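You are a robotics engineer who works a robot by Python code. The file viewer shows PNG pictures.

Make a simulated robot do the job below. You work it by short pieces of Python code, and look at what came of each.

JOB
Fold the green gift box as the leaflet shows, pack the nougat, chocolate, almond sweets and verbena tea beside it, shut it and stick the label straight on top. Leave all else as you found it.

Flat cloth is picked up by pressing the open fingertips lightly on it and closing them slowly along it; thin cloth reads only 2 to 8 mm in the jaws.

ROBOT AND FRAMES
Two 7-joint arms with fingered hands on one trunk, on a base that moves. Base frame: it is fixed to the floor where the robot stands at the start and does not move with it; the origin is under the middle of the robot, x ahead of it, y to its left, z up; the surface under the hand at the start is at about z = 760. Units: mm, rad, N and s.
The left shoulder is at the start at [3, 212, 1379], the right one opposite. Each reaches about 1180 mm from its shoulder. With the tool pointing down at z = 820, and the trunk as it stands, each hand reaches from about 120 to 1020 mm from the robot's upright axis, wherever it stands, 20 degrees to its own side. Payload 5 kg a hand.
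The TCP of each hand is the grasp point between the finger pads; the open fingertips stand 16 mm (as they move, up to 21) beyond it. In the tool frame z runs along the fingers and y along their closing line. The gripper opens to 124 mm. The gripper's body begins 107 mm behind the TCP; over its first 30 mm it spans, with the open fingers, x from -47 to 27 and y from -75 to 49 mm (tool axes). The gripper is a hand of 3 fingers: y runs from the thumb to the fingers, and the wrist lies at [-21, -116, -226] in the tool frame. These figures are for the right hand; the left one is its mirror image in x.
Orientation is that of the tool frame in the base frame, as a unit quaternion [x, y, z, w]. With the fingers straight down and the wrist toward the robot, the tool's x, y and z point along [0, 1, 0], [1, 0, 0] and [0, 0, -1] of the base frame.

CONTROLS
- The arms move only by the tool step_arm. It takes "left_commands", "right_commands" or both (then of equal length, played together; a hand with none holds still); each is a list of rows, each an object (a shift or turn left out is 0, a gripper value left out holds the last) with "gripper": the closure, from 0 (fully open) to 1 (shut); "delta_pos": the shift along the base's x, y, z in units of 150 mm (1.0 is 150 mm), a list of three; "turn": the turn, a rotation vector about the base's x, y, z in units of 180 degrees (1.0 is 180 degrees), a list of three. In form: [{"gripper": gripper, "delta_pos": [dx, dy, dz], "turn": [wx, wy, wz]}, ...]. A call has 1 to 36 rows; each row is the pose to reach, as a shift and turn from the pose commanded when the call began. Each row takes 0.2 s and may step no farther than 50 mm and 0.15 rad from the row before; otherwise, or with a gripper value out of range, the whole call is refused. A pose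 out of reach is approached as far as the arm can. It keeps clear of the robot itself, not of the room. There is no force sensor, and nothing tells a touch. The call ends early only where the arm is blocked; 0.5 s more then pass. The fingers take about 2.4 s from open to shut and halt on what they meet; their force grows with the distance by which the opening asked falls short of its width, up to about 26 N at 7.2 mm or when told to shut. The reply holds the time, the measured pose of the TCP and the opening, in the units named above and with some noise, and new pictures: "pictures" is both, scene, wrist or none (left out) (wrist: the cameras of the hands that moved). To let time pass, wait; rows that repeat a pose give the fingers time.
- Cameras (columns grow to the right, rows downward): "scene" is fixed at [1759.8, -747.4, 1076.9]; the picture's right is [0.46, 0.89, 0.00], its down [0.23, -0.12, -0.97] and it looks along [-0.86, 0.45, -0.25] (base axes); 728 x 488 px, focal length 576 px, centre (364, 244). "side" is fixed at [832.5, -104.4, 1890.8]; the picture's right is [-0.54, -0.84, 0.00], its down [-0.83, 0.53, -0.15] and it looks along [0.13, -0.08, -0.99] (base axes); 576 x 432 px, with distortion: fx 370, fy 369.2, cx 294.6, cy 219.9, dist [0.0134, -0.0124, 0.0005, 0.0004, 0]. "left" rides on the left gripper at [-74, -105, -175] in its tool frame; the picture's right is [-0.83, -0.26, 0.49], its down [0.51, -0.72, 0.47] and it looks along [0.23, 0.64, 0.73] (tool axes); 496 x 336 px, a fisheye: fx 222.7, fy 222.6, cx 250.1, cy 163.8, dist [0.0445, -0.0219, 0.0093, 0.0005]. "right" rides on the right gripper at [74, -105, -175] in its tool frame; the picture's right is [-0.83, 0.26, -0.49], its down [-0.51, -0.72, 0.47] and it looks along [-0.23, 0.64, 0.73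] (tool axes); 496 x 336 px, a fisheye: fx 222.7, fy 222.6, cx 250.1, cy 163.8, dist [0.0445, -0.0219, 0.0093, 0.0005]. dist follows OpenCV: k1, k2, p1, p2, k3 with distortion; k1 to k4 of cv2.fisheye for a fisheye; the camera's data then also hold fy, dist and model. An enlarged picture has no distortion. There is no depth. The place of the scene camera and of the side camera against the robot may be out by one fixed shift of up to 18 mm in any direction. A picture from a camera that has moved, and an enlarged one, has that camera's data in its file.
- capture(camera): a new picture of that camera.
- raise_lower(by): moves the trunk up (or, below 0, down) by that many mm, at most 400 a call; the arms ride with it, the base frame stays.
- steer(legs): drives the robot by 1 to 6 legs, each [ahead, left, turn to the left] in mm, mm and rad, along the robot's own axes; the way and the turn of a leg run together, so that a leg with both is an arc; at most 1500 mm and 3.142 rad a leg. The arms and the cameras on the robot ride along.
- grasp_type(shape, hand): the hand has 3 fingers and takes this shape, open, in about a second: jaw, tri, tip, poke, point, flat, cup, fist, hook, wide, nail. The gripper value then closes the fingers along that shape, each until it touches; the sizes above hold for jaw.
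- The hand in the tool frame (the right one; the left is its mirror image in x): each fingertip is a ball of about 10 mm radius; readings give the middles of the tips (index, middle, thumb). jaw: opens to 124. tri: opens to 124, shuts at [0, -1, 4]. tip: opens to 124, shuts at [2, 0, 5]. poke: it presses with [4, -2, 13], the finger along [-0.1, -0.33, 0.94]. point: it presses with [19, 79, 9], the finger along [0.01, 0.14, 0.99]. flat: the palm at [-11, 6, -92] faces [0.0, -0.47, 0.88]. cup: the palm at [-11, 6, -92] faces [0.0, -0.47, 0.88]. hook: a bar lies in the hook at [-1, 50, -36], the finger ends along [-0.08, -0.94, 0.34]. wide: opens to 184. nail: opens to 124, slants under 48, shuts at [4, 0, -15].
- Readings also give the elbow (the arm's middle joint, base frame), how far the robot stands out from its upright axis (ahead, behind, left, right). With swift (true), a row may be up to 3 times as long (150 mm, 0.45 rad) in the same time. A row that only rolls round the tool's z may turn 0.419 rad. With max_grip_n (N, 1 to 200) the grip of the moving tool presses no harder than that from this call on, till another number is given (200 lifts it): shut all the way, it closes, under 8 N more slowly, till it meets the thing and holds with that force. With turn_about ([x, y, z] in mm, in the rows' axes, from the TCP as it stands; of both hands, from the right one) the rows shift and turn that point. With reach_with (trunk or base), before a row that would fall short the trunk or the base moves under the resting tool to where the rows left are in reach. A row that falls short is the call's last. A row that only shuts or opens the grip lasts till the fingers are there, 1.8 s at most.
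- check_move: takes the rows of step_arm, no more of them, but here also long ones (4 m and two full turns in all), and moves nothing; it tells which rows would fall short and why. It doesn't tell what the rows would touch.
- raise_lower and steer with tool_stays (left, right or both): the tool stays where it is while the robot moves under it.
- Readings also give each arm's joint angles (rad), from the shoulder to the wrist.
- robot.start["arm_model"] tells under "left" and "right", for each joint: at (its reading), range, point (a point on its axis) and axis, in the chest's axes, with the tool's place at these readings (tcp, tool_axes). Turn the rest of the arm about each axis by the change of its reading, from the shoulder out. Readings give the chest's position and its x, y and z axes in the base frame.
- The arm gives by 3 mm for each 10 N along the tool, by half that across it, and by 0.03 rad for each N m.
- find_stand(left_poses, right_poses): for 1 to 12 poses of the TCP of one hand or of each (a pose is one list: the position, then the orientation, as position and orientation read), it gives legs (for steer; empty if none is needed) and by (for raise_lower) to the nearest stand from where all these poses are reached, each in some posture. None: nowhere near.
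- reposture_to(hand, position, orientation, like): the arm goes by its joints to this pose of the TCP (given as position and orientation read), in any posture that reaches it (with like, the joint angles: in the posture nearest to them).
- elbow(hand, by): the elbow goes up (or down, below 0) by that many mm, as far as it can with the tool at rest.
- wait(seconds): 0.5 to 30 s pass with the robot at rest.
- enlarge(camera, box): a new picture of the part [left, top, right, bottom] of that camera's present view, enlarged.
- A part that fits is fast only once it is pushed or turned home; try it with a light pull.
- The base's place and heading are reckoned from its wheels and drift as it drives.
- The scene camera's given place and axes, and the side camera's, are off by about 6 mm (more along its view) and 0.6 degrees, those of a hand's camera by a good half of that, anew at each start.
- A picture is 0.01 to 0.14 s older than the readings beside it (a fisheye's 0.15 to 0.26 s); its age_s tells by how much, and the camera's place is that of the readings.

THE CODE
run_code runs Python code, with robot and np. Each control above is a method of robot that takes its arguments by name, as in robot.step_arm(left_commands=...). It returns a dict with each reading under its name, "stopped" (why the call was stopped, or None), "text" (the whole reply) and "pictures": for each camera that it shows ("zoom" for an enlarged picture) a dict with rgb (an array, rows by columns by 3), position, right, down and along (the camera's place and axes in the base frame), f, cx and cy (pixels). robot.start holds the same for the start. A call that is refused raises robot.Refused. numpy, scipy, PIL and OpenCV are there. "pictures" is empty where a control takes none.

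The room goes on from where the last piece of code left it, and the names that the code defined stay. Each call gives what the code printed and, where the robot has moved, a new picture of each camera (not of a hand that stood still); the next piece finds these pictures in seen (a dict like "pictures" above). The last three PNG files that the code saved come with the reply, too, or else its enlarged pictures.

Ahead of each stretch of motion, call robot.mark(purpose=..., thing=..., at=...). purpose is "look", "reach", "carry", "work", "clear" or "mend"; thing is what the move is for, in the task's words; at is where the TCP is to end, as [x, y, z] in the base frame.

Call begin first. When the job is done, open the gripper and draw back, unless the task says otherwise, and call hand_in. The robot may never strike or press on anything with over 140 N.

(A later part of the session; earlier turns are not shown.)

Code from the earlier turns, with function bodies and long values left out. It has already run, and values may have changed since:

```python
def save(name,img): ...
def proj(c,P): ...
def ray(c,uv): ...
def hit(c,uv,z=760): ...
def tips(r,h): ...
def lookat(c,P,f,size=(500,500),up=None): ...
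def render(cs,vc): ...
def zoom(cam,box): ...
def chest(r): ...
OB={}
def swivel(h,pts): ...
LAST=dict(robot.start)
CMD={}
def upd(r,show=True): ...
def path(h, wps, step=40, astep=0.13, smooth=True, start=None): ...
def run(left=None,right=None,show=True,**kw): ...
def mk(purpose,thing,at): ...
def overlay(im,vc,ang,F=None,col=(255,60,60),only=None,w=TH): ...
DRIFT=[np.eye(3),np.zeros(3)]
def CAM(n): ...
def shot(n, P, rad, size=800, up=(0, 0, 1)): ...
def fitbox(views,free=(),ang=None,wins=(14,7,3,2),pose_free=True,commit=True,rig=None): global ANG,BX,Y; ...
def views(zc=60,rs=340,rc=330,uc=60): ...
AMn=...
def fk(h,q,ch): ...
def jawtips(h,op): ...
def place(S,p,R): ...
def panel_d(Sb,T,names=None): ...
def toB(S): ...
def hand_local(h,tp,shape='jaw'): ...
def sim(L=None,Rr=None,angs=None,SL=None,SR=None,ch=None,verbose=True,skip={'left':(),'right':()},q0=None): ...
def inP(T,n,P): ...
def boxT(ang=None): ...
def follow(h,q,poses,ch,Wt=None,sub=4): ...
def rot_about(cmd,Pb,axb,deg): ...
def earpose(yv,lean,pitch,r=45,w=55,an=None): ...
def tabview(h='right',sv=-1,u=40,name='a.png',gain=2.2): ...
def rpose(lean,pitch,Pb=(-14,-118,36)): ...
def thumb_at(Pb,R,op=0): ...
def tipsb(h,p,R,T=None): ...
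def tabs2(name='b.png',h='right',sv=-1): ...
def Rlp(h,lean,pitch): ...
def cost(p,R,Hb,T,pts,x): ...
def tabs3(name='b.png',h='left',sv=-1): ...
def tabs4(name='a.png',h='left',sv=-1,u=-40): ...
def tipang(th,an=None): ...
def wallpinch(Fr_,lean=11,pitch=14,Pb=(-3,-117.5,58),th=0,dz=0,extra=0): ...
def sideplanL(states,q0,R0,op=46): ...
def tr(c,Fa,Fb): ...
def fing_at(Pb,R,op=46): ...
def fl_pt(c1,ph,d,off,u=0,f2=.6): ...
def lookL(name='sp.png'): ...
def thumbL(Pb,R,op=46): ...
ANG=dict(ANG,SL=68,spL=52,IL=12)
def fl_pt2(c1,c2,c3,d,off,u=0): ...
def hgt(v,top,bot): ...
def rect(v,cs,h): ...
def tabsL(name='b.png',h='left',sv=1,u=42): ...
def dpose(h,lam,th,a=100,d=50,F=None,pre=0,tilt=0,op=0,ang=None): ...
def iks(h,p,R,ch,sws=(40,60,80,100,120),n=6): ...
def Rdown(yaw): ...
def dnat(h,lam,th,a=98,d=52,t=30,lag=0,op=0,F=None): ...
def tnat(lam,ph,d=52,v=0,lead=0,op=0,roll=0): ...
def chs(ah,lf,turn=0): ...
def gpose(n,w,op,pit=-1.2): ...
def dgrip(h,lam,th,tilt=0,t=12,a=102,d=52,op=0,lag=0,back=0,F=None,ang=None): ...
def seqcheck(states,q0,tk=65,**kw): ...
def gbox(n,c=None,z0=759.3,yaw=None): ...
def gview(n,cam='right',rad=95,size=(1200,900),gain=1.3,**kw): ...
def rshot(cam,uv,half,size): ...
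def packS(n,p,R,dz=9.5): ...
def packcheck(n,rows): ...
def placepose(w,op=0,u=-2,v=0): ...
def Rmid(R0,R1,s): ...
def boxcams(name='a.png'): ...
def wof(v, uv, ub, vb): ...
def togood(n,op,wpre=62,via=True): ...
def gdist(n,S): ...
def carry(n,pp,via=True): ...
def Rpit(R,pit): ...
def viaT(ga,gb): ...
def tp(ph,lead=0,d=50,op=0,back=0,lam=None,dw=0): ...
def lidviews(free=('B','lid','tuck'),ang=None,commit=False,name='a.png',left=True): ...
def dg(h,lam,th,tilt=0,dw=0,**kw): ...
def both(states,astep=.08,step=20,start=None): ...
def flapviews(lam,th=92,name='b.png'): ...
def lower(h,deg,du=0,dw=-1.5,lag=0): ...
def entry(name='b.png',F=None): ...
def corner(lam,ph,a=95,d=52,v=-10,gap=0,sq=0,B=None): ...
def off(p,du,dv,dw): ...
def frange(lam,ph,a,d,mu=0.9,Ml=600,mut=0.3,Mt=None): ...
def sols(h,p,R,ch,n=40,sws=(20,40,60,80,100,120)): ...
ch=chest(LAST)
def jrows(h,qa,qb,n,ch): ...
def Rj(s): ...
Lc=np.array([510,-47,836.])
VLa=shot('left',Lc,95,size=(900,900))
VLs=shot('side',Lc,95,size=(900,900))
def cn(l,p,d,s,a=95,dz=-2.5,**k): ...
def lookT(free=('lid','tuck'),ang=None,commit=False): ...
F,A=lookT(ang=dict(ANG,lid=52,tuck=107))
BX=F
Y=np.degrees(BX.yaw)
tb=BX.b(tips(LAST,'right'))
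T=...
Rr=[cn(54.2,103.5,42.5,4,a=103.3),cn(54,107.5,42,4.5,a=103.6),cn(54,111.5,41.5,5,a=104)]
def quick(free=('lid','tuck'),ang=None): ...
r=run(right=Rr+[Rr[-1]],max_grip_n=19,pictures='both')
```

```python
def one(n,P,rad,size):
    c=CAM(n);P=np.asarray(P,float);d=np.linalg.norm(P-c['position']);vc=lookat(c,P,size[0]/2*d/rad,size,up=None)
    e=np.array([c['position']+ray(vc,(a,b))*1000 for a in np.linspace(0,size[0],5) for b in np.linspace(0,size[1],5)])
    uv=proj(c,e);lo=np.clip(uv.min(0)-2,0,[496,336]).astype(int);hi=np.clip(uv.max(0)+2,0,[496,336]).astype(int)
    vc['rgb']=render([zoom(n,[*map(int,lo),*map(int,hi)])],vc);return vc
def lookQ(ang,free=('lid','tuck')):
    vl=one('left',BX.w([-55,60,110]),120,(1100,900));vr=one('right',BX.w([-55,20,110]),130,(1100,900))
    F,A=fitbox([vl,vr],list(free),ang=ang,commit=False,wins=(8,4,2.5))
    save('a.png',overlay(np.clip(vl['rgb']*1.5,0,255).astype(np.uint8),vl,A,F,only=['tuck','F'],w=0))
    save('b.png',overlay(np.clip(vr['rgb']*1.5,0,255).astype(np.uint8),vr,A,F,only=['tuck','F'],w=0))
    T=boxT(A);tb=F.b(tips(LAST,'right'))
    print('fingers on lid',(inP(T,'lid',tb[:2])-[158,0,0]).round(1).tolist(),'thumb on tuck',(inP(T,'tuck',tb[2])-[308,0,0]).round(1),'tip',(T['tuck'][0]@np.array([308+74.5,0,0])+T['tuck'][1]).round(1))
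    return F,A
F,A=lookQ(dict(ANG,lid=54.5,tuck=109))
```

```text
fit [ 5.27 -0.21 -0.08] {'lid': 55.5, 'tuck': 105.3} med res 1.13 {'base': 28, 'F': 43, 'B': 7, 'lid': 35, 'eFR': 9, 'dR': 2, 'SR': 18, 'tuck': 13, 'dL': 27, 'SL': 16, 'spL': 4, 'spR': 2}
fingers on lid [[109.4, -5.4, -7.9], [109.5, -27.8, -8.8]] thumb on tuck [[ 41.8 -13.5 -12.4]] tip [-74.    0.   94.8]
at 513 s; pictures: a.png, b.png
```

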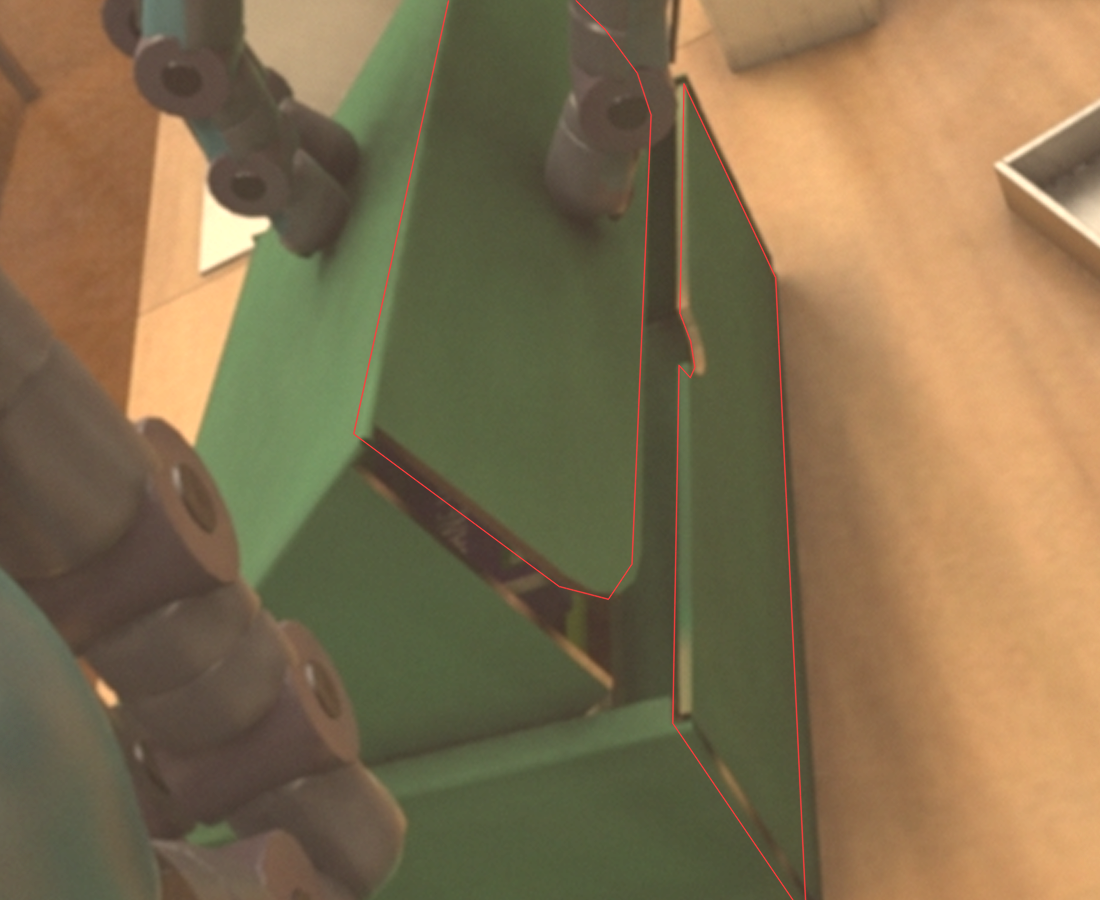

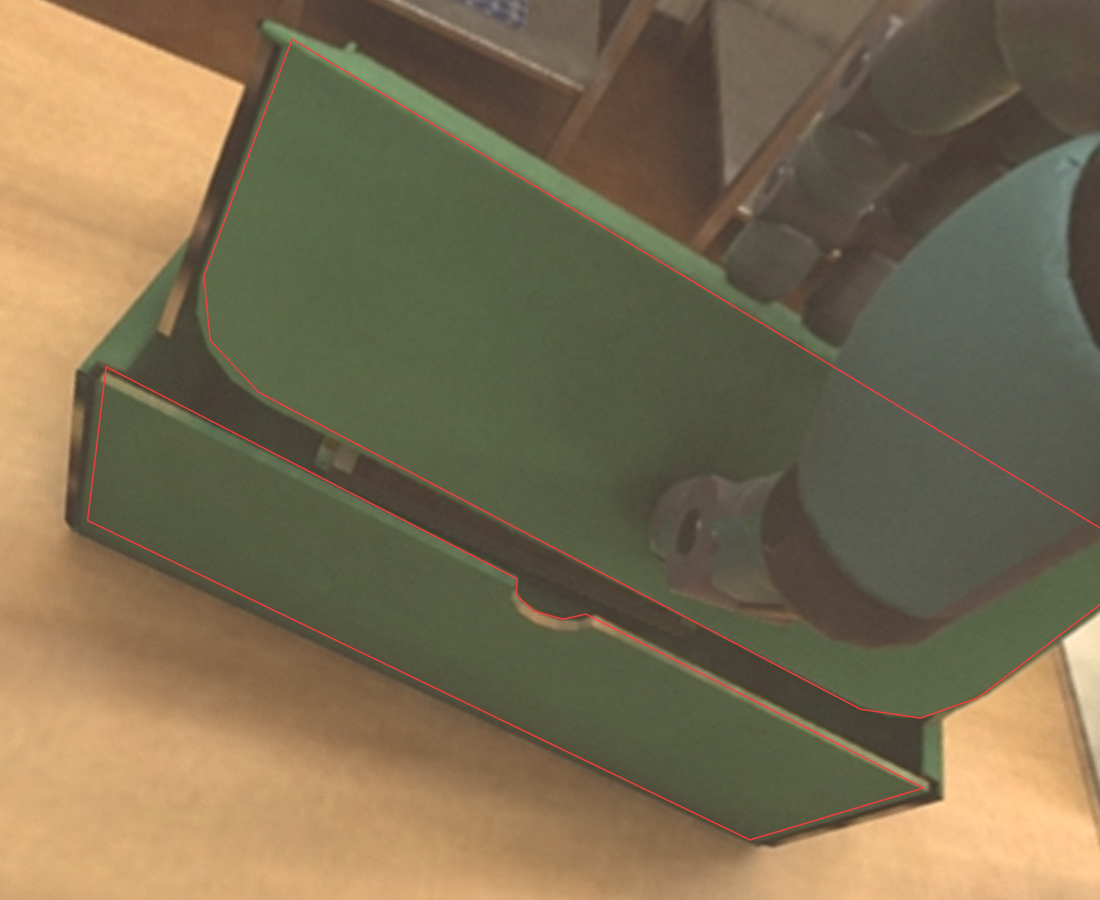

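```python
c=CMD['right'];Hg=[78.1,0,82.2];Rr=[]
for dg_,op in[(1.5,40.2),(4,40.2),(7,40.2),(10,40.2)]:
    a=rot_about(c,Hg,[0,-1,0],dg_);a[1]=Rpit(a[1],1.2);a[2]=1-op/124;Rr.append(a);print(BX.b(a[0]))
r=run(right=Rr)
vl=one('left',BX.w([-60,60,100]),120,(1100,900));vr=one('right',BX.w([-60,10,100]),130,(1100,900))
save('a.png',np.clip(vl['rgb']*1.4,0,255).astype(np.uint8));save('b.png',np.clip(vr['rgb']*1.4,0,255).astype(np.uint8))
```

```text
[-38.21 -13.5  139.14]
[-40.58 -13.5  134.01]
[-43.13 -13.5  127.73]
[-45.35 -13.5  121.32]
left jaw tcp(box) [-61.58 210.11 183.7 ] err [-0.35 -0.73 -1.3 ] [ 0.32 -0.24  0.01] open 0.0 sw 90 (116, 'lstand')
    tips(tool) [[-8.8, 5.3, 5.4], [16.6, 2.7, 3.3], [1.2, -6.6, 3.8]] box [[-67.5, 200.9, 179.7], [-45.0, 213.1, 180.7], [-62.6, 215.7, 178.5]] q [1.232, 0.944, -1.532, 1.916, -1.358, 0.618, 2.388]
right jaw tcp(box) [-44.98 -13.87 125.2 ] err [ 0.37 -0.37  3.88] [0.08 0.07 0.07] open 44.7 sw 62 (131, 'disp')
    tips(tool) [[8.7, 31.2, 4.6], [-16.0, 32.2, 4.9], [-0.2, -34.3, 4.0]] box [[-15.7, -5.1, 136.9], [-14.7, -29.8, 137.1], [-72.6, -14.1, 104.5]] q [0.457, 0.82, -1.19, 2.239, -0.567, -1.484, 1.541]
at 518 s; pictures: scene, right, side, a.png, b.png
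```

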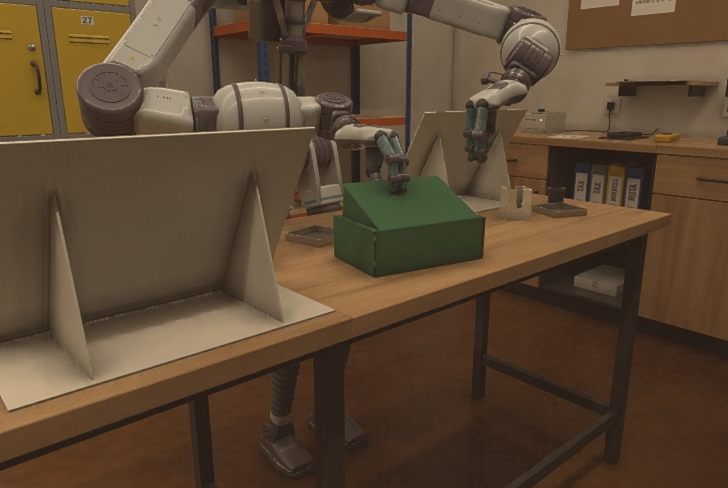

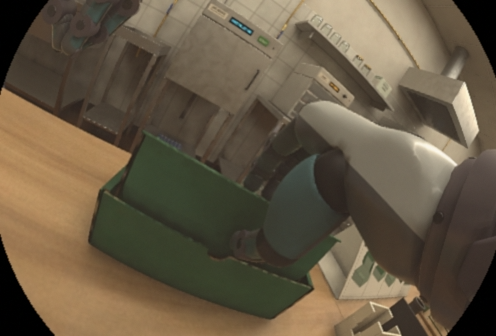

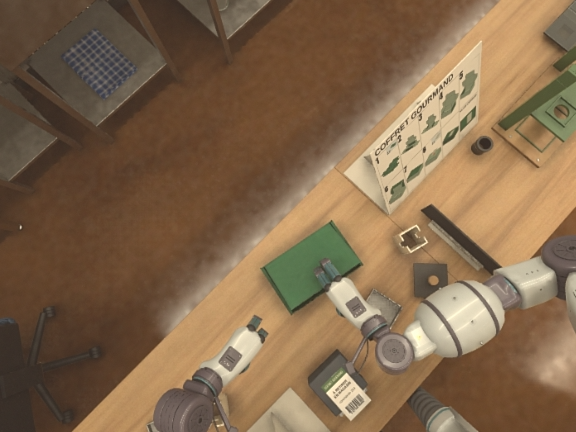

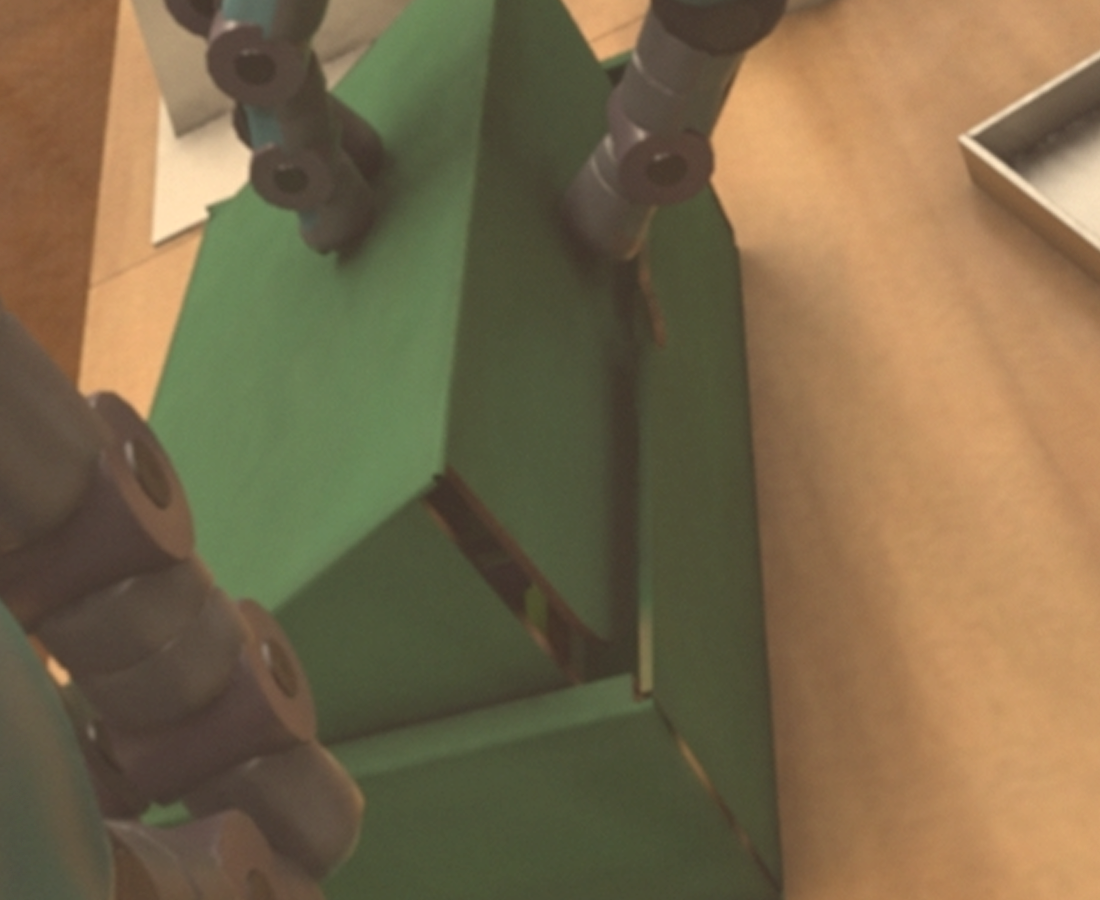

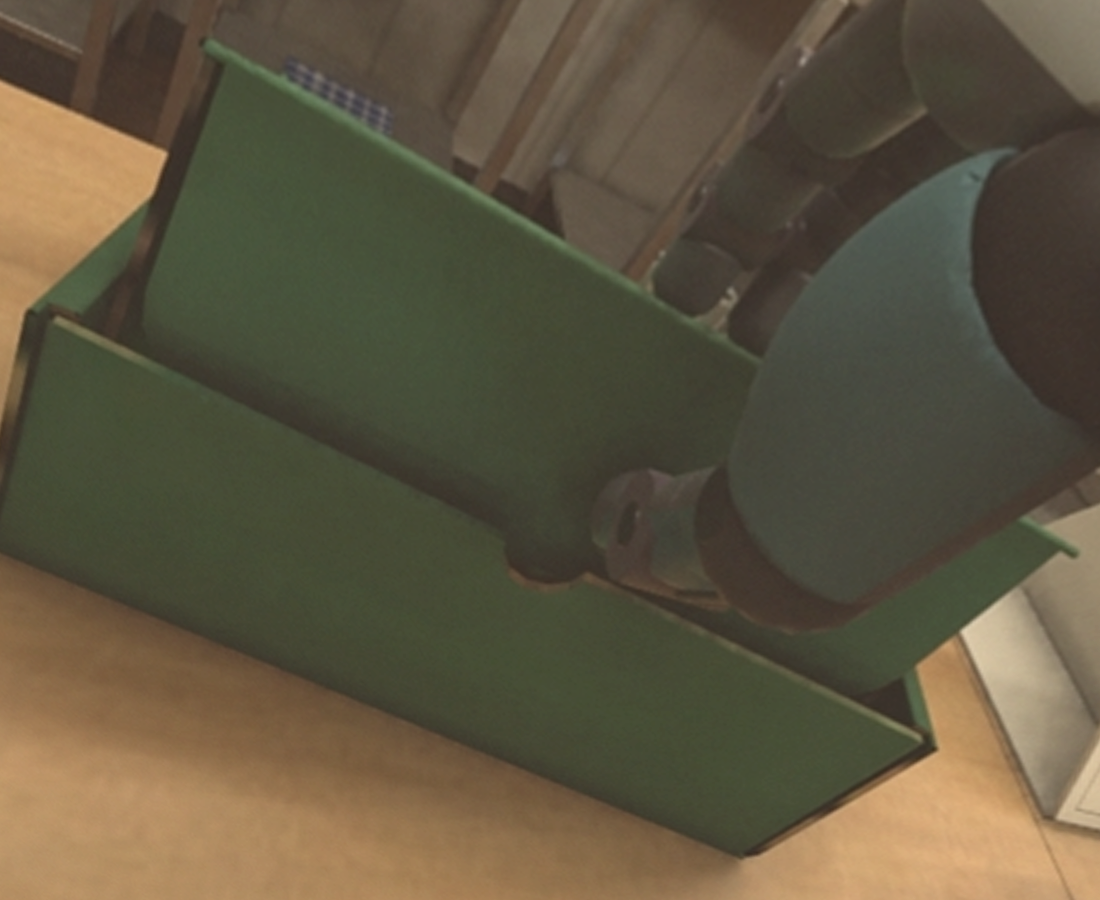

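```python
def press(lam,pit,op,a=108,dz=-3.5,v=-13.6,du=2.5):
    al=np.radians(91+lam);el=np.array([np.cos(al),0,np.sin(al)]);no=np.array([np.sin(al),0,-np.cos(al)])
    Pf=np.array([75.6+du,v,82.2])+a*el+no*(1.35+9);R=Rpit(Rdown(Y),pit);t=jawtips('right',op)[:2].mean(0);t[0]=0
    return [BX.w(Pf)-R@t+[0,0,dz],R,1-op/124]
c=CMD['right'];print(BX.b(c[0]),np.degrees(np.arctan2(*((BX.R.T@c[1])[[2,0],1]))))
print(BX.b(press(64.5,30.2,44.7)[0]))
Rr=[press(67,30,47),press(68.5,27,54),press(70.5,24,61),press(74,22,68),press(79,20,70),press(84,20,70),press(88,20,70)]
for a,l in zip(Rr,(67,68.5,70.5,74,79,84,88)):
    S=toB(place(hand_local('right',jawtips('right',124*(1-a[2]))),a[0]+[0,0,3.5],a[1]));S[:,0]-=2.5;pd=panel_d(S,boxT(dict(ANG,lid=l,tuck=90+(89-l)*.7)));print(l,BX.b(a[0]).round(),S[16,:3].round(),{k:(pd[k].min().round(1),int(pd[k].argmin())) for k in('F','tuck','lid')})
q=sim(None,Rr,angs=dict(ANG,lid=89,tuck=90))
```

```text
[-45.35 -13.5  121.32] 30.249180536017242
[-46.02 -13.6  120.86]
67 [-49. -14. 116.] [-79. -14. 100.] {'F': (np.float64(7.0), 16), 'tuck': (np.float64(-0.5), 16), 'lid': (np.float64(-1.2), 0)}
68.5 [-54. -14. 114.] [-88. -14.  98.] {'F': (np.float64(7.9), 16), 'tuck': (np.float64(7.6), 16), 'lid': (np.float64(-1.1), 0)}
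70.5 [-60. -14. 111.] [-98. -14.  95.] {'F': (np.float64(13.1), 16), 'tuck': (np.float64(16.0), 16), 'lid': (np.float64(-1.1), 8)}
74 [-66. -14. 105.] [-108.  -14.   89.] {'F': (np.float64(20.0), 16), 'tuck': (np.float64(24.3), 16), 'lid': (np.float64(-1.2), 8)}
79 [-70. -14.  97.] [-114.  -14.   82.] {'F': (np.float64(25.1), 16), 'tuck': (np.float64(28.5), 16), 'lid': (np.float64(-1.2), 8)}
84 [-72. -14.  88.] [-116.  -14.   73.] {'F': (np.float64(27.2), 16), 'tuck': (np.float64(29.7), 16), 'lid': (np.float64(-1.3), 8)}
88 [-73. -14.  80.] [-117.  -14.   65.] {'F': (np.float64(28.3), 16), 'tuck': (np.float64(30.8), 16), 'lid': (np.float64(-1.3), 8)}
left obs (116, 0, 46, 'lstand') box (116, 0, 0, 'SL') ikerr 0.0 lim 0.60 |q6|min 0.62 sw end 90 q [ 1.23  0.94 -1.53  1.91 -1.35  0.62  2.38]
right obs (71, 6, 16, 'table') box (-3, 6, 8, 'lid') ikerr 0.0 lim 0.26 |q6|min 1.47 sw end 61 q [ 0.44  0.81 -1.18  2.22 -0.41 -1.47  1.53]
between 163 at 0 of 7
at 518 s; pictures: none, as the robot has not moved
```

```python
mk('work','lid',Rr[-1][0])
r=run(right=Rr,max_grip_n=200)
vl=one('left',BX.w([-30,60,80]),130,(1100,900));vr=one('right',BX.w([-60,10,80]),140,(1100,900))
save('a.png',np.clip(vl['rgb']*1.4,0,255).astype(np.uint8));save('b.png',np.clip(vr['rgb']*1.4,0,255).astype(np.uint8))
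```

```text
left jaw tcp(box) [-61.68 210.21 183.6 ] err [-0.44 -0.63 -1.4 ] [ 0.32 -0.24  0.01] open 0.0 sw 90 (116, 'lstand')
    tips(tool) [[-8.8, 5.3, 5.4], [16.6, 2.7, 3.3], [1.2, -6.6, 3.8]] box [[-67.6, 201.0, 179.6], [-45.1, 213.2, 180.6], [-62.7, 215.8, 178.4]] q [1.23, 0.944, -1.532, 1.916, -1.356, 0.618, 2.386]
right jaw tcp(box) [-74.38 -13.62  82.  ] err [-1.   -0.02  1.91] [ 0.12 -0.52  0.3 ] open 71.5 sw 61 (105, 'disp')
    tips(tool) [[8.2, 45.2, 5.2], [-16.0, 48.9, 4.8], [0.0, -45.4, 3.9]] box [[-30.3, -5.2, 93.0], [-26.8, -29.4, 94.6], [-115.5, -13.8, 62.4]] q [0.433, 0.813, -1.178, 2.224, -0.414, -1.471, 1.527]
at 523 s; pictures: scene, right, side, a.png, b.png
```

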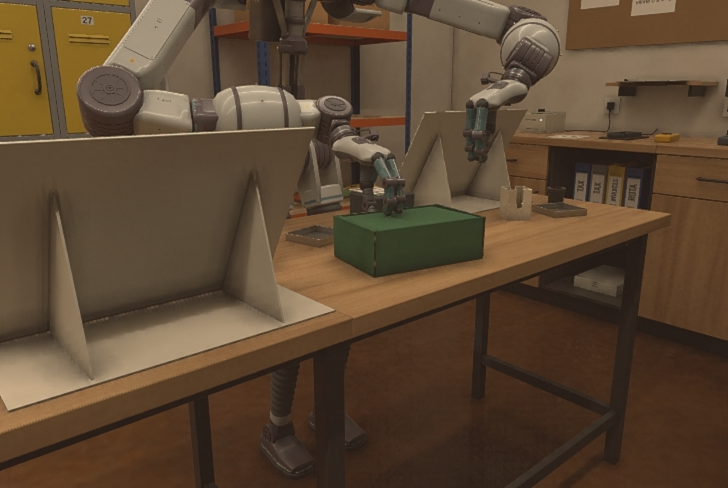

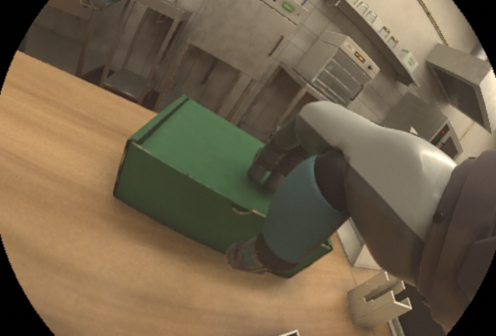

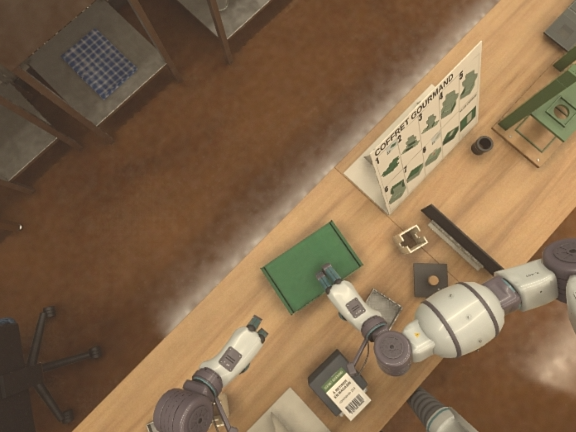

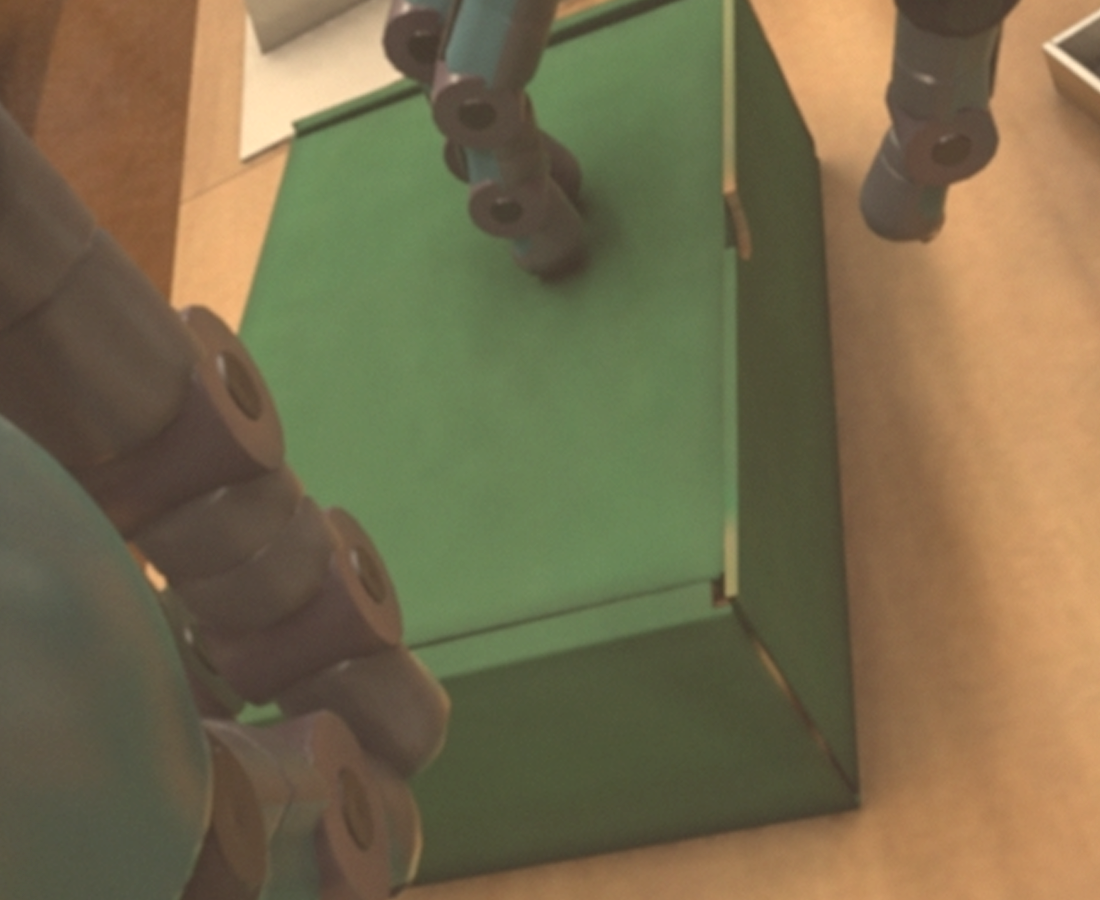

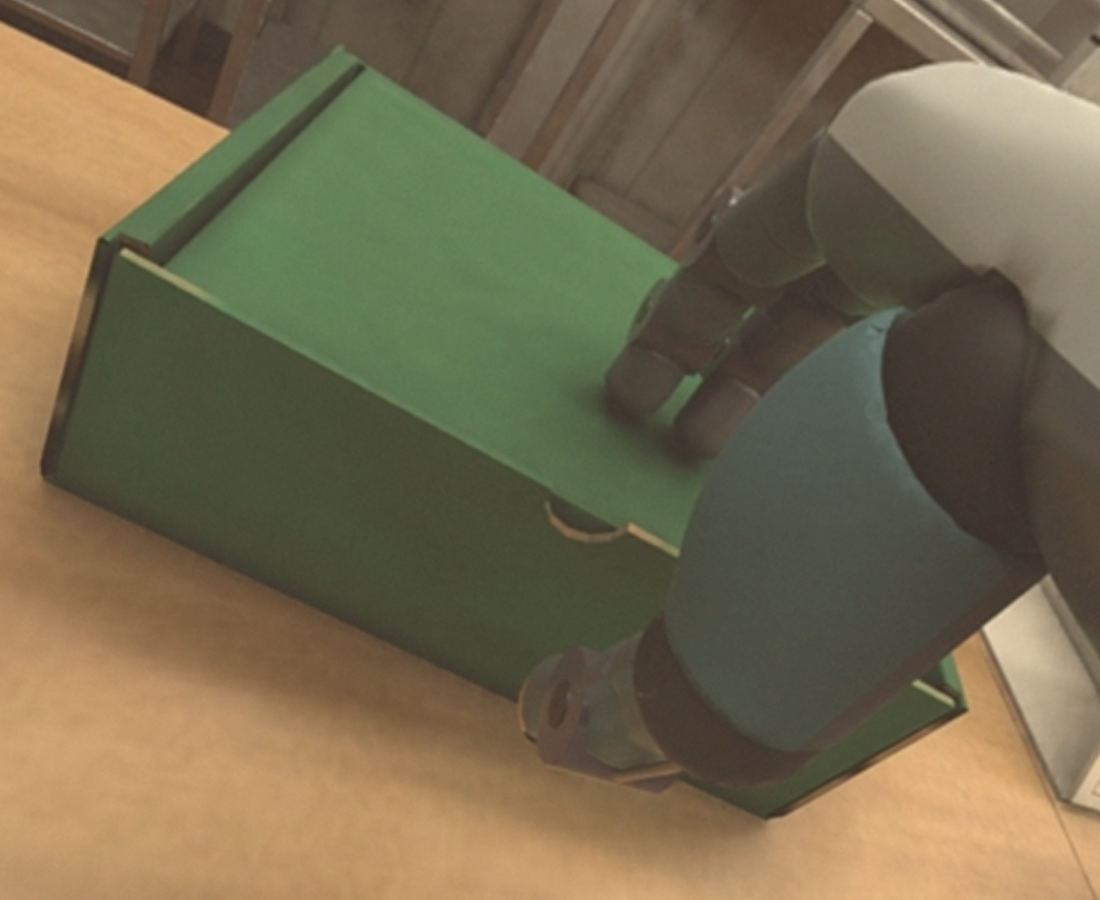

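```python
ANG.update(lid=90,tuck=90)
V=views(zc=50,rs=200,rc=200,uc=0);F,A=fitbox(V,['lid'],commit=True,wins=(8,5,2.5))
print(BX.O,Y)
save('a.png',overlay(np.clip(V[1]['rgb']*1.5,0,255).astype(np.uint8),V[1],A,F,only=['lid'],w=0))
c,hs,Rl=OB['leaflet'];s=shot('side',c,230,size=(1500,1100));save('b.png',np.clip(s['rgb']*1.15,0,255).astype(np.uint8))
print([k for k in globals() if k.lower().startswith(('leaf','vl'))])
```

```text
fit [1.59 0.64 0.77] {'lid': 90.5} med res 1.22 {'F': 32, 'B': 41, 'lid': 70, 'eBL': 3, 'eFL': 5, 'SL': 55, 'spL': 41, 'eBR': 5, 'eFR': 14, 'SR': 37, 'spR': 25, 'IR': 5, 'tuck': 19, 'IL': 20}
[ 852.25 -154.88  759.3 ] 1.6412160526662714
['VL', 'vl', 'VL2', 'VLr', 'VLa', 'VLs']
at 540 s; pictures: a.png, b.png
```

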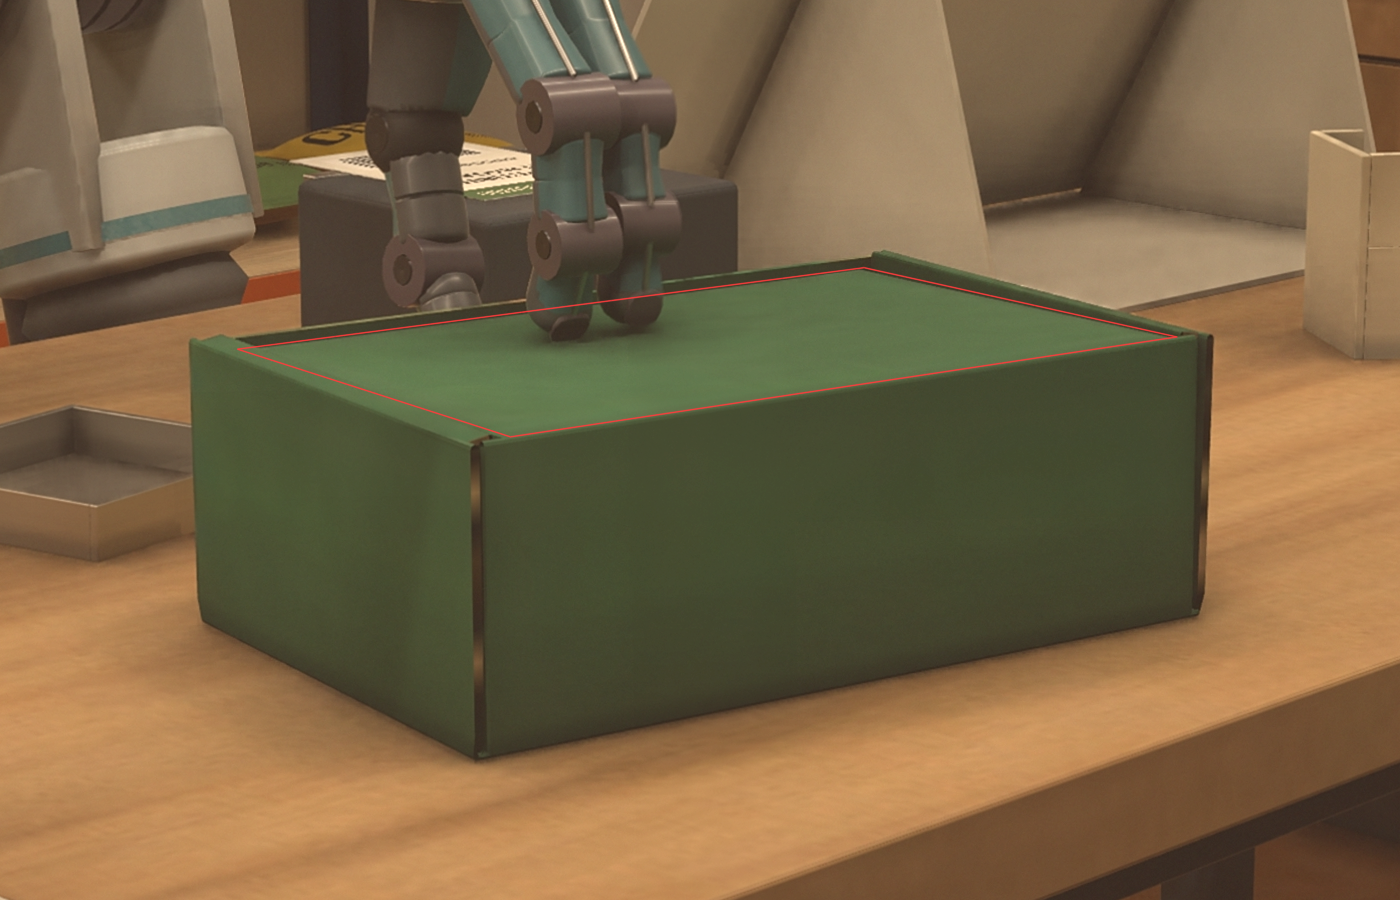

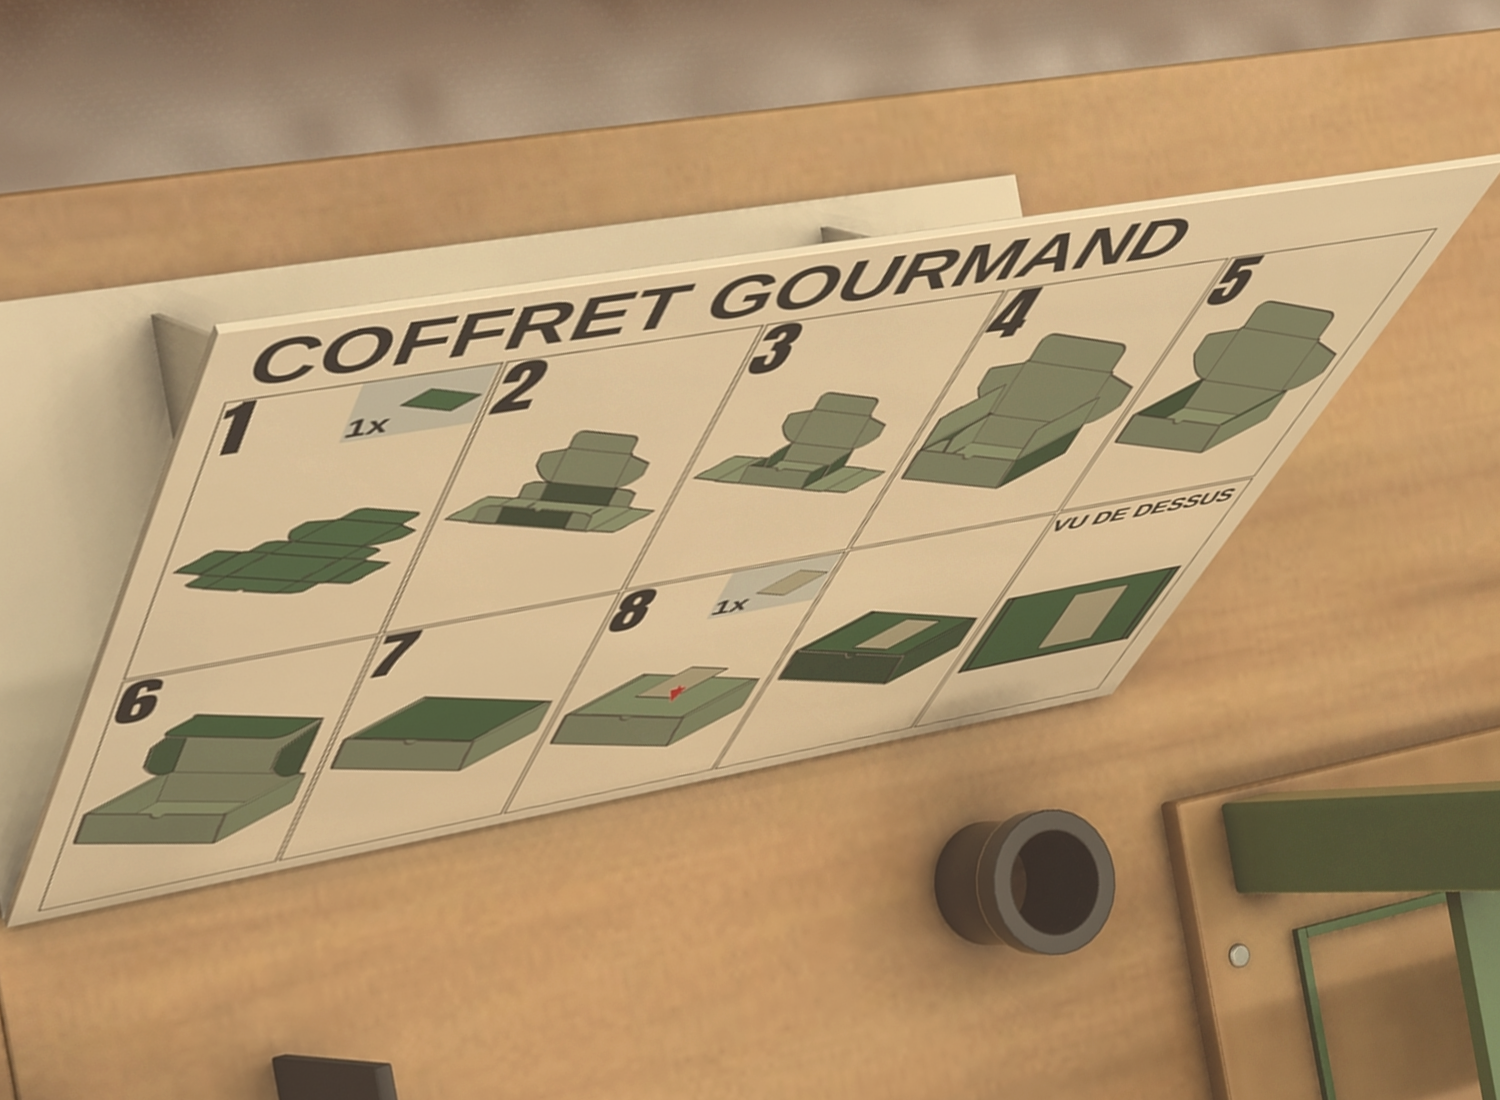

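```python
pa={'nl':(440,230),'nr':(213,443),'fl':(658,632),'fr':(375,858),'barl':(521,270),'barr':(211,552)}
ps={'nl':(336,675),'nr':(685,624),'fl':(240,167),'fr':(599,111),'barl':(261,574),'barr':(721,508)}
def tri2(obs):
    A_=np.zeros((3,3));b_=np.zeros(3);rs=[]
    for c,uv in obs:
        d=ray(c,uv);d=d/np.linalg.norm(d);M=np.eye(3)-np.outer(d,d);A_+=M;b_+=M@c['position'];rs.append((M,c['position']))
    P=np.linalg.solve(A_,b_);return P,[round(float(np.linalg.norm(M@(P-o))),1) for M,o in rs]
LB={}
for k in pa: LB[k],e=tri2([(VLa,pa[k]),(VLs,ps[k])]);print(k,LB[k],e)
print(np.linalg.norm(LB['nl']-LB['nr']),np.linalg.norm(LB['fl']-LB['fr']),np.linalg.norm(LB['nl']-LB['fl']),np.linalg.norm(LB['nr']-LB['fr']))
VLb=shot('left',Lc,95,size=(900,900));VLc=shot('scene',Lc,95,size=(900,900))
save('a.png',np.clip(np.hstack([VLb['rgb']*1.3,VLc['rgb']*1.4]),0,255).astype(np.uint8))
```

```text
nl [466.66 -25.87 849.67] [3.3, 3.3]
nr [479.99 -98.73 850.  ] [2.9, 2.9]
fl [575.9   -4.65 850.37] [1.4, 1.4]
fr [588.96 -77.87 848.84] [1.6, 1.6]
barl [488.73  -9.85 850.01] [2.9, 2.9]
barr [ 505.43 -105.4   849.42] [2.6, 2.6]
74.06748651846476 74.38645035246167 111.28639481655475 110.95546247021623
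at 546 s; pictures: a.png
```

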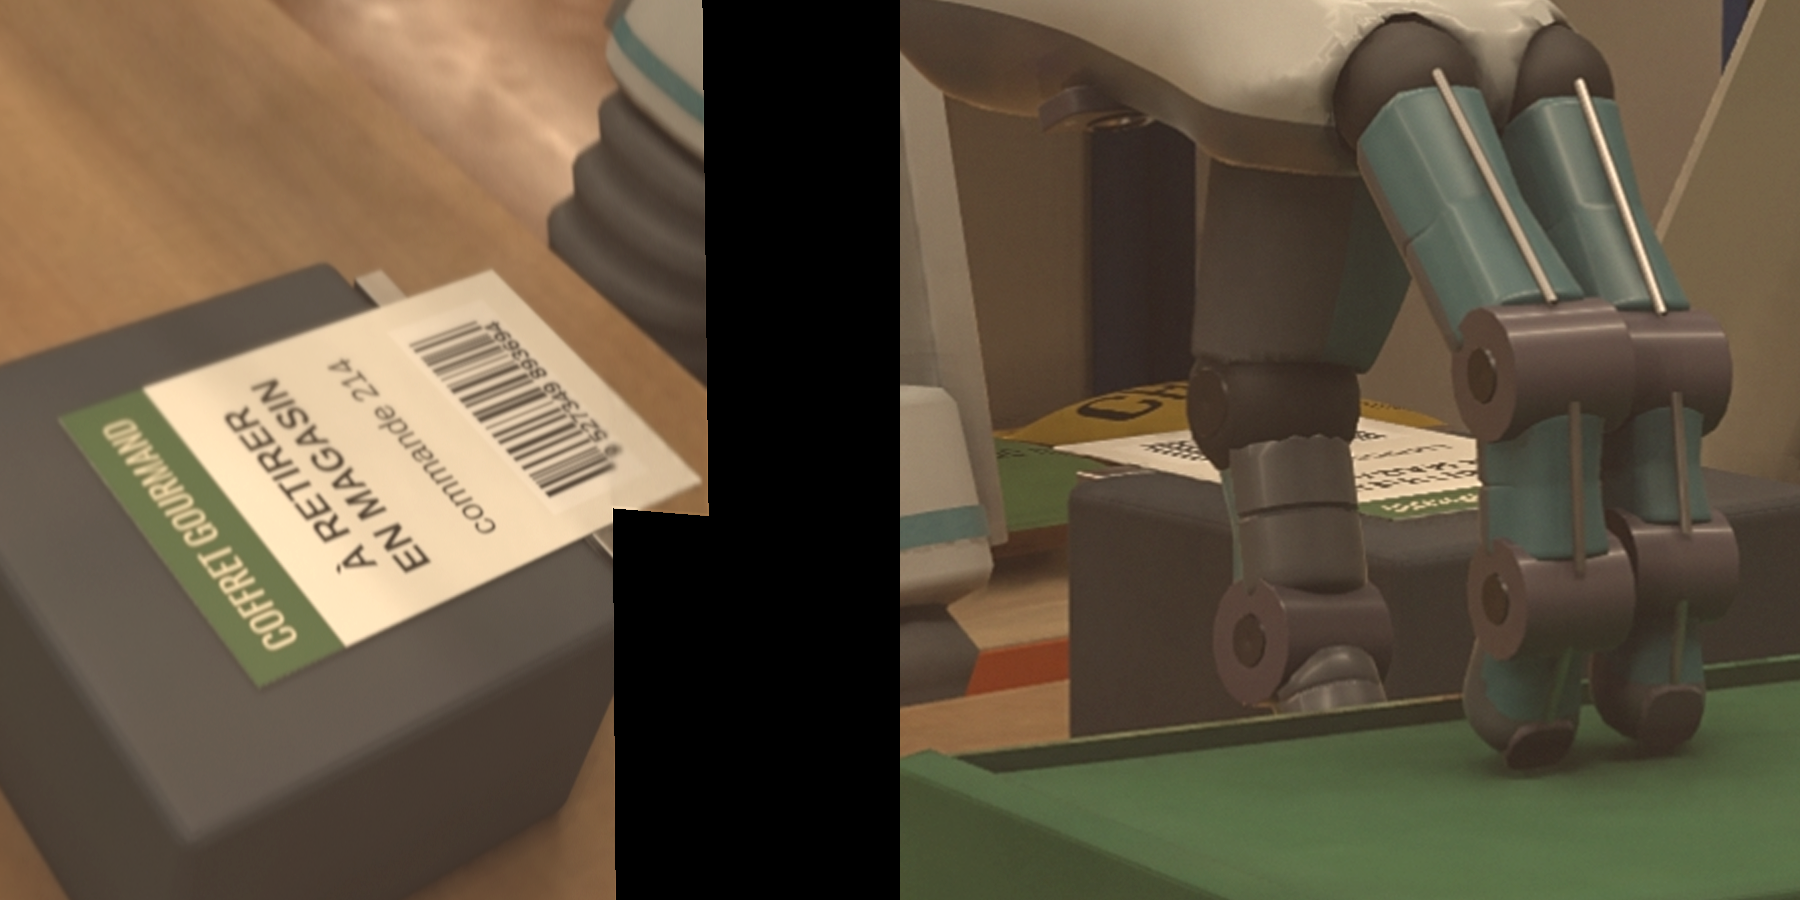

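```python
pb={'nl':(702,482),'nr':(491,269),'fl':(259,686),'fr':(59,420),'barr':(378,270)}
pc={'nr':(157,447),'fr':(458,517),'barr':(178,474)}
for k in pa:
    obs=[(c,p[k]) for c,p in((VLa,pa),(VLs,ps),(VLb,pb),(VLc,pc)) if k in p]
    LB[k],e=tri2(obs);print(k,LB[k],e)
    if k in pc: print('    fixed only',tri2([(VLs,ps[k]),(VLc,pc[k])]),'hand only',tri2([(VLa,pa[k]),(VLb,pb[k])]))
print(DRIFT)
```

```text
nl [462.48 -25.17 841.34] [6.4, 2.4, 4.8]
nr [474.99 -99.97 838.39] [7.4, 3.1, 3.3, 2.9]
    fixed only (array([472.03, -97.3 , 835.14]), [0.1, 0.1]) hand only (array([ 429.86, -154.56,  782.81]), [3.2, 3.2])
fl [572.89  -4.29 841.64] [4.7, 1.1, 3.9]
fr [584.32 -81.75 836.03] [5.3, 4.5, 3.8, 3.4]
    fixed only (array([582.09, -80.36, 835.03]), [3.6, 3.6]) hand only (array([ 570.25, -115.57,  797.14]), [3.0, 3.0])
barl [488.73  -9.85 850.01] [2.9, 2.9]
barr [ 500.64 -107.33  837.  ] [7.3, 3.4, 3.2, 2.8]
    fixed only (array([ 497.58, -104.64,  833.62]), [0.2, 0.2]) hand only (array([ 466.46, -156.19,  788.81]), [3.5, 3.5])
[array([[ 1., -0.,  0.],
       [ 0.,  1.,  0.],
       [ 0.,  0.,  1.]]), array([2.82, 2.53, 0.  ])]
at 546 s; pictures: none, as the robot has not moved
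```

```python
ZL=835.
LB={k:hit(VLs,ps[k],ZL) for k in ps};[print(k,v) for k,v in LB.items()]
ln=(LB['nl']+LB['nr'])/2;lf=(LB['fl']+LB['fr'])/2;le=(lf-ln)/np.linalg.norm(lf-ln);YL=np.degrees(np.arctan2(le[1],le[0]));lv=np.cross([0,0,1],le)
print(ln,lf,YL,np.linalg.norm(lf-ln),np.linalg.norm(LB['nl']-LB['nr']),'bar',((LB['barl']+LB['barr'])/2-ln)@le)
OB['disp']=(np.r_[(ln+le*(31+62))[:2],797.],np.array([62,60,38.]),np.c_[le,lv,[0,0,1]])
def pickpose(back=0,pit=70,op=30,dep=15,dz=0):
    R=Rpit(Rdown(YL),pit);return [ln+le*(dep-back)+[0,0,dz]-R@np.array([-2,0,4.3]),R,1-op/124]
def placepose(inc,dep=15,up=0):
    R=Rpit(Rdown(Y),90-inc);far=BX.w([55,0,83+up]);return [far-R@np.array([-2,0,4.3+110-dep]),R,1.]
ANG.update(lid=90.5,tuck=90)
up=[CMD['right'][0]+BX.R@[-10,0,75],Rpit(CMD['right'][1],8),1-50/124]
qr0=follow('right',LAST['right_joint angles'],[up[:2]],ch)[-1]
for D,lf_ in[(220,0),(260,0),(300,0),(260,50),(300,-50)]:
    c2=chs(-D,lf_);sh=c2[0]-chest(LAST)[0];st=[up[0]+sh,up[1],up[2]]
    Rr=path('right',[(pickpose(60)[0]+[0,-30,25],Rpit(Rdown(YL),60),None),pickpose(40),pickpose(0)],start=st)
    n1=len(Rr);Rr+=path('right',[(pickpose(0)[0]+[-10,0,70],Rpit(Rdown(YL),65),1.),(np.array([560,-120,935.]),Rpit(Rdown(6),62),None),placepose(30,up=30),placepose(30)],start=Rr[-1])
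    qs=np.array(follow('right',qr0,[a[:2] for a in Rr],c2));rg=AMn['right']['rg']
    ql=np.array(LAST['left_joint angles'])
    for s in np.linspace(0,1,8)[1:]: ql=follow('left',ql,[CMD['left'][:2]],chs(-D*s,lf_*s))[-1]
    pinp=[BX.w([40,0,95]),Rpit(Rdown(Y-45),30),1.]
    ql2=follow('left',ql,[a[:2] for a in path('left',[pinp])],c2)[-1]
    print(D,lf_,'R pick',qs[n1-1].round(2),'sw %.0f'%swivel('right',fk('right',qs[n1-1],c2)[2]),'minlim %.2f'%min((qs-rg[:,0]).min(),(rg[:,1]-qs).min()),'place',qs[-1].round(2))
    print('      L stay',ql.round(2),'pin',ql2.round(2),'e %.0f'%np.linalg.norm(fk('left',ql2,c2)[0]-pinp[0]))
```

```text
nl [458.45 -22.84 835.  ]
nr [471.94 -97.37 835.  ]
fl [570.48  -2.73 835.  ]
fr [583.96 -77.24 835.  ]
barl [480.97  -6.79 835.  ]
barr [ 498.15 -104.42  835.  ]
[465.19 -60.11 835.  ] [577.22 -39.99 835.  ] 10.180513827064647 113.8156369463039 75.73636260948433 bar 24.776431715760413
220 0 R pick [ 0.39  0.44 -1.55  1.74 -1.57 -1.61  1.83] sw 38 minlim 0.17 place [ 0.68  0.58 -1.24  1.61 -1.04 -1.25  1.87]
      L stay [ 1.27  0.61 -1.38  1.22 -1.08  0.91  2.  ] pin [ 1.08  0.28 -1.37  1.06 -1.18  0.24  2.16] e 0
260 0 R pick [ 0.43  0.43 -1.52  1.7  -1.53 -1.57  1.85] sw 42 minlim 0.19 place [ 0.73  0.54 -1.23  1.52 -1.03 -1.19  1.89]
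      L stay [ 1.29  0.52 -1.36  1.05 -1.05  0.98  1.92] pin [ 1.08  0.19 -1.26  0.87 -1.07  0.36  1.96] e 0
300 0 R pick [ 0.47  0.42 -1.49  1.66 -1.49 -1.53  1.88] sw 46 minlim 0.21 place [ 0.77  0.5  -1.22  1.41 -1.02 -1.14  1.92]
      L stay [ 1.31  0.41 -1.34  0.83 -1.02  1.06  1.82] pin [ 1.11  0.07 -1.16  0.61 -0.96  0.48  1.75] e 0
260 50 R pick [ 0.4   0.52 -1.48  1.75 -1.54 -1.55  1.89] sw 47 minlim 0.18 place [ 0.71  0.62 -1.21  1.53 -1.03 -1.15  1.94]
      L stay [ 1.3   0.46 -1.37  1.04 -1.08  0.94  1.98] pin [ 1.09  0.1  -1.26  0.8  -1.1   0.34  1.98] e 0
300 -50 R pick [ 0.49  0.32 -1.52  1.59 -1.47 -1.56  1.85] sw 43 minlim 0.20 place [ 0.78  0.42 -1.24  1.38 -1.02 -1.17  1.89]
      L stay [ 1.31  0.46 -1.33  0.81 -0.99  1.1   1.77] pin [ 1.1   0.16 -1.17  0.69 -0.94  0.5   1.75] e 0
at 546 s; pictures: none, as the robot has not moved
```

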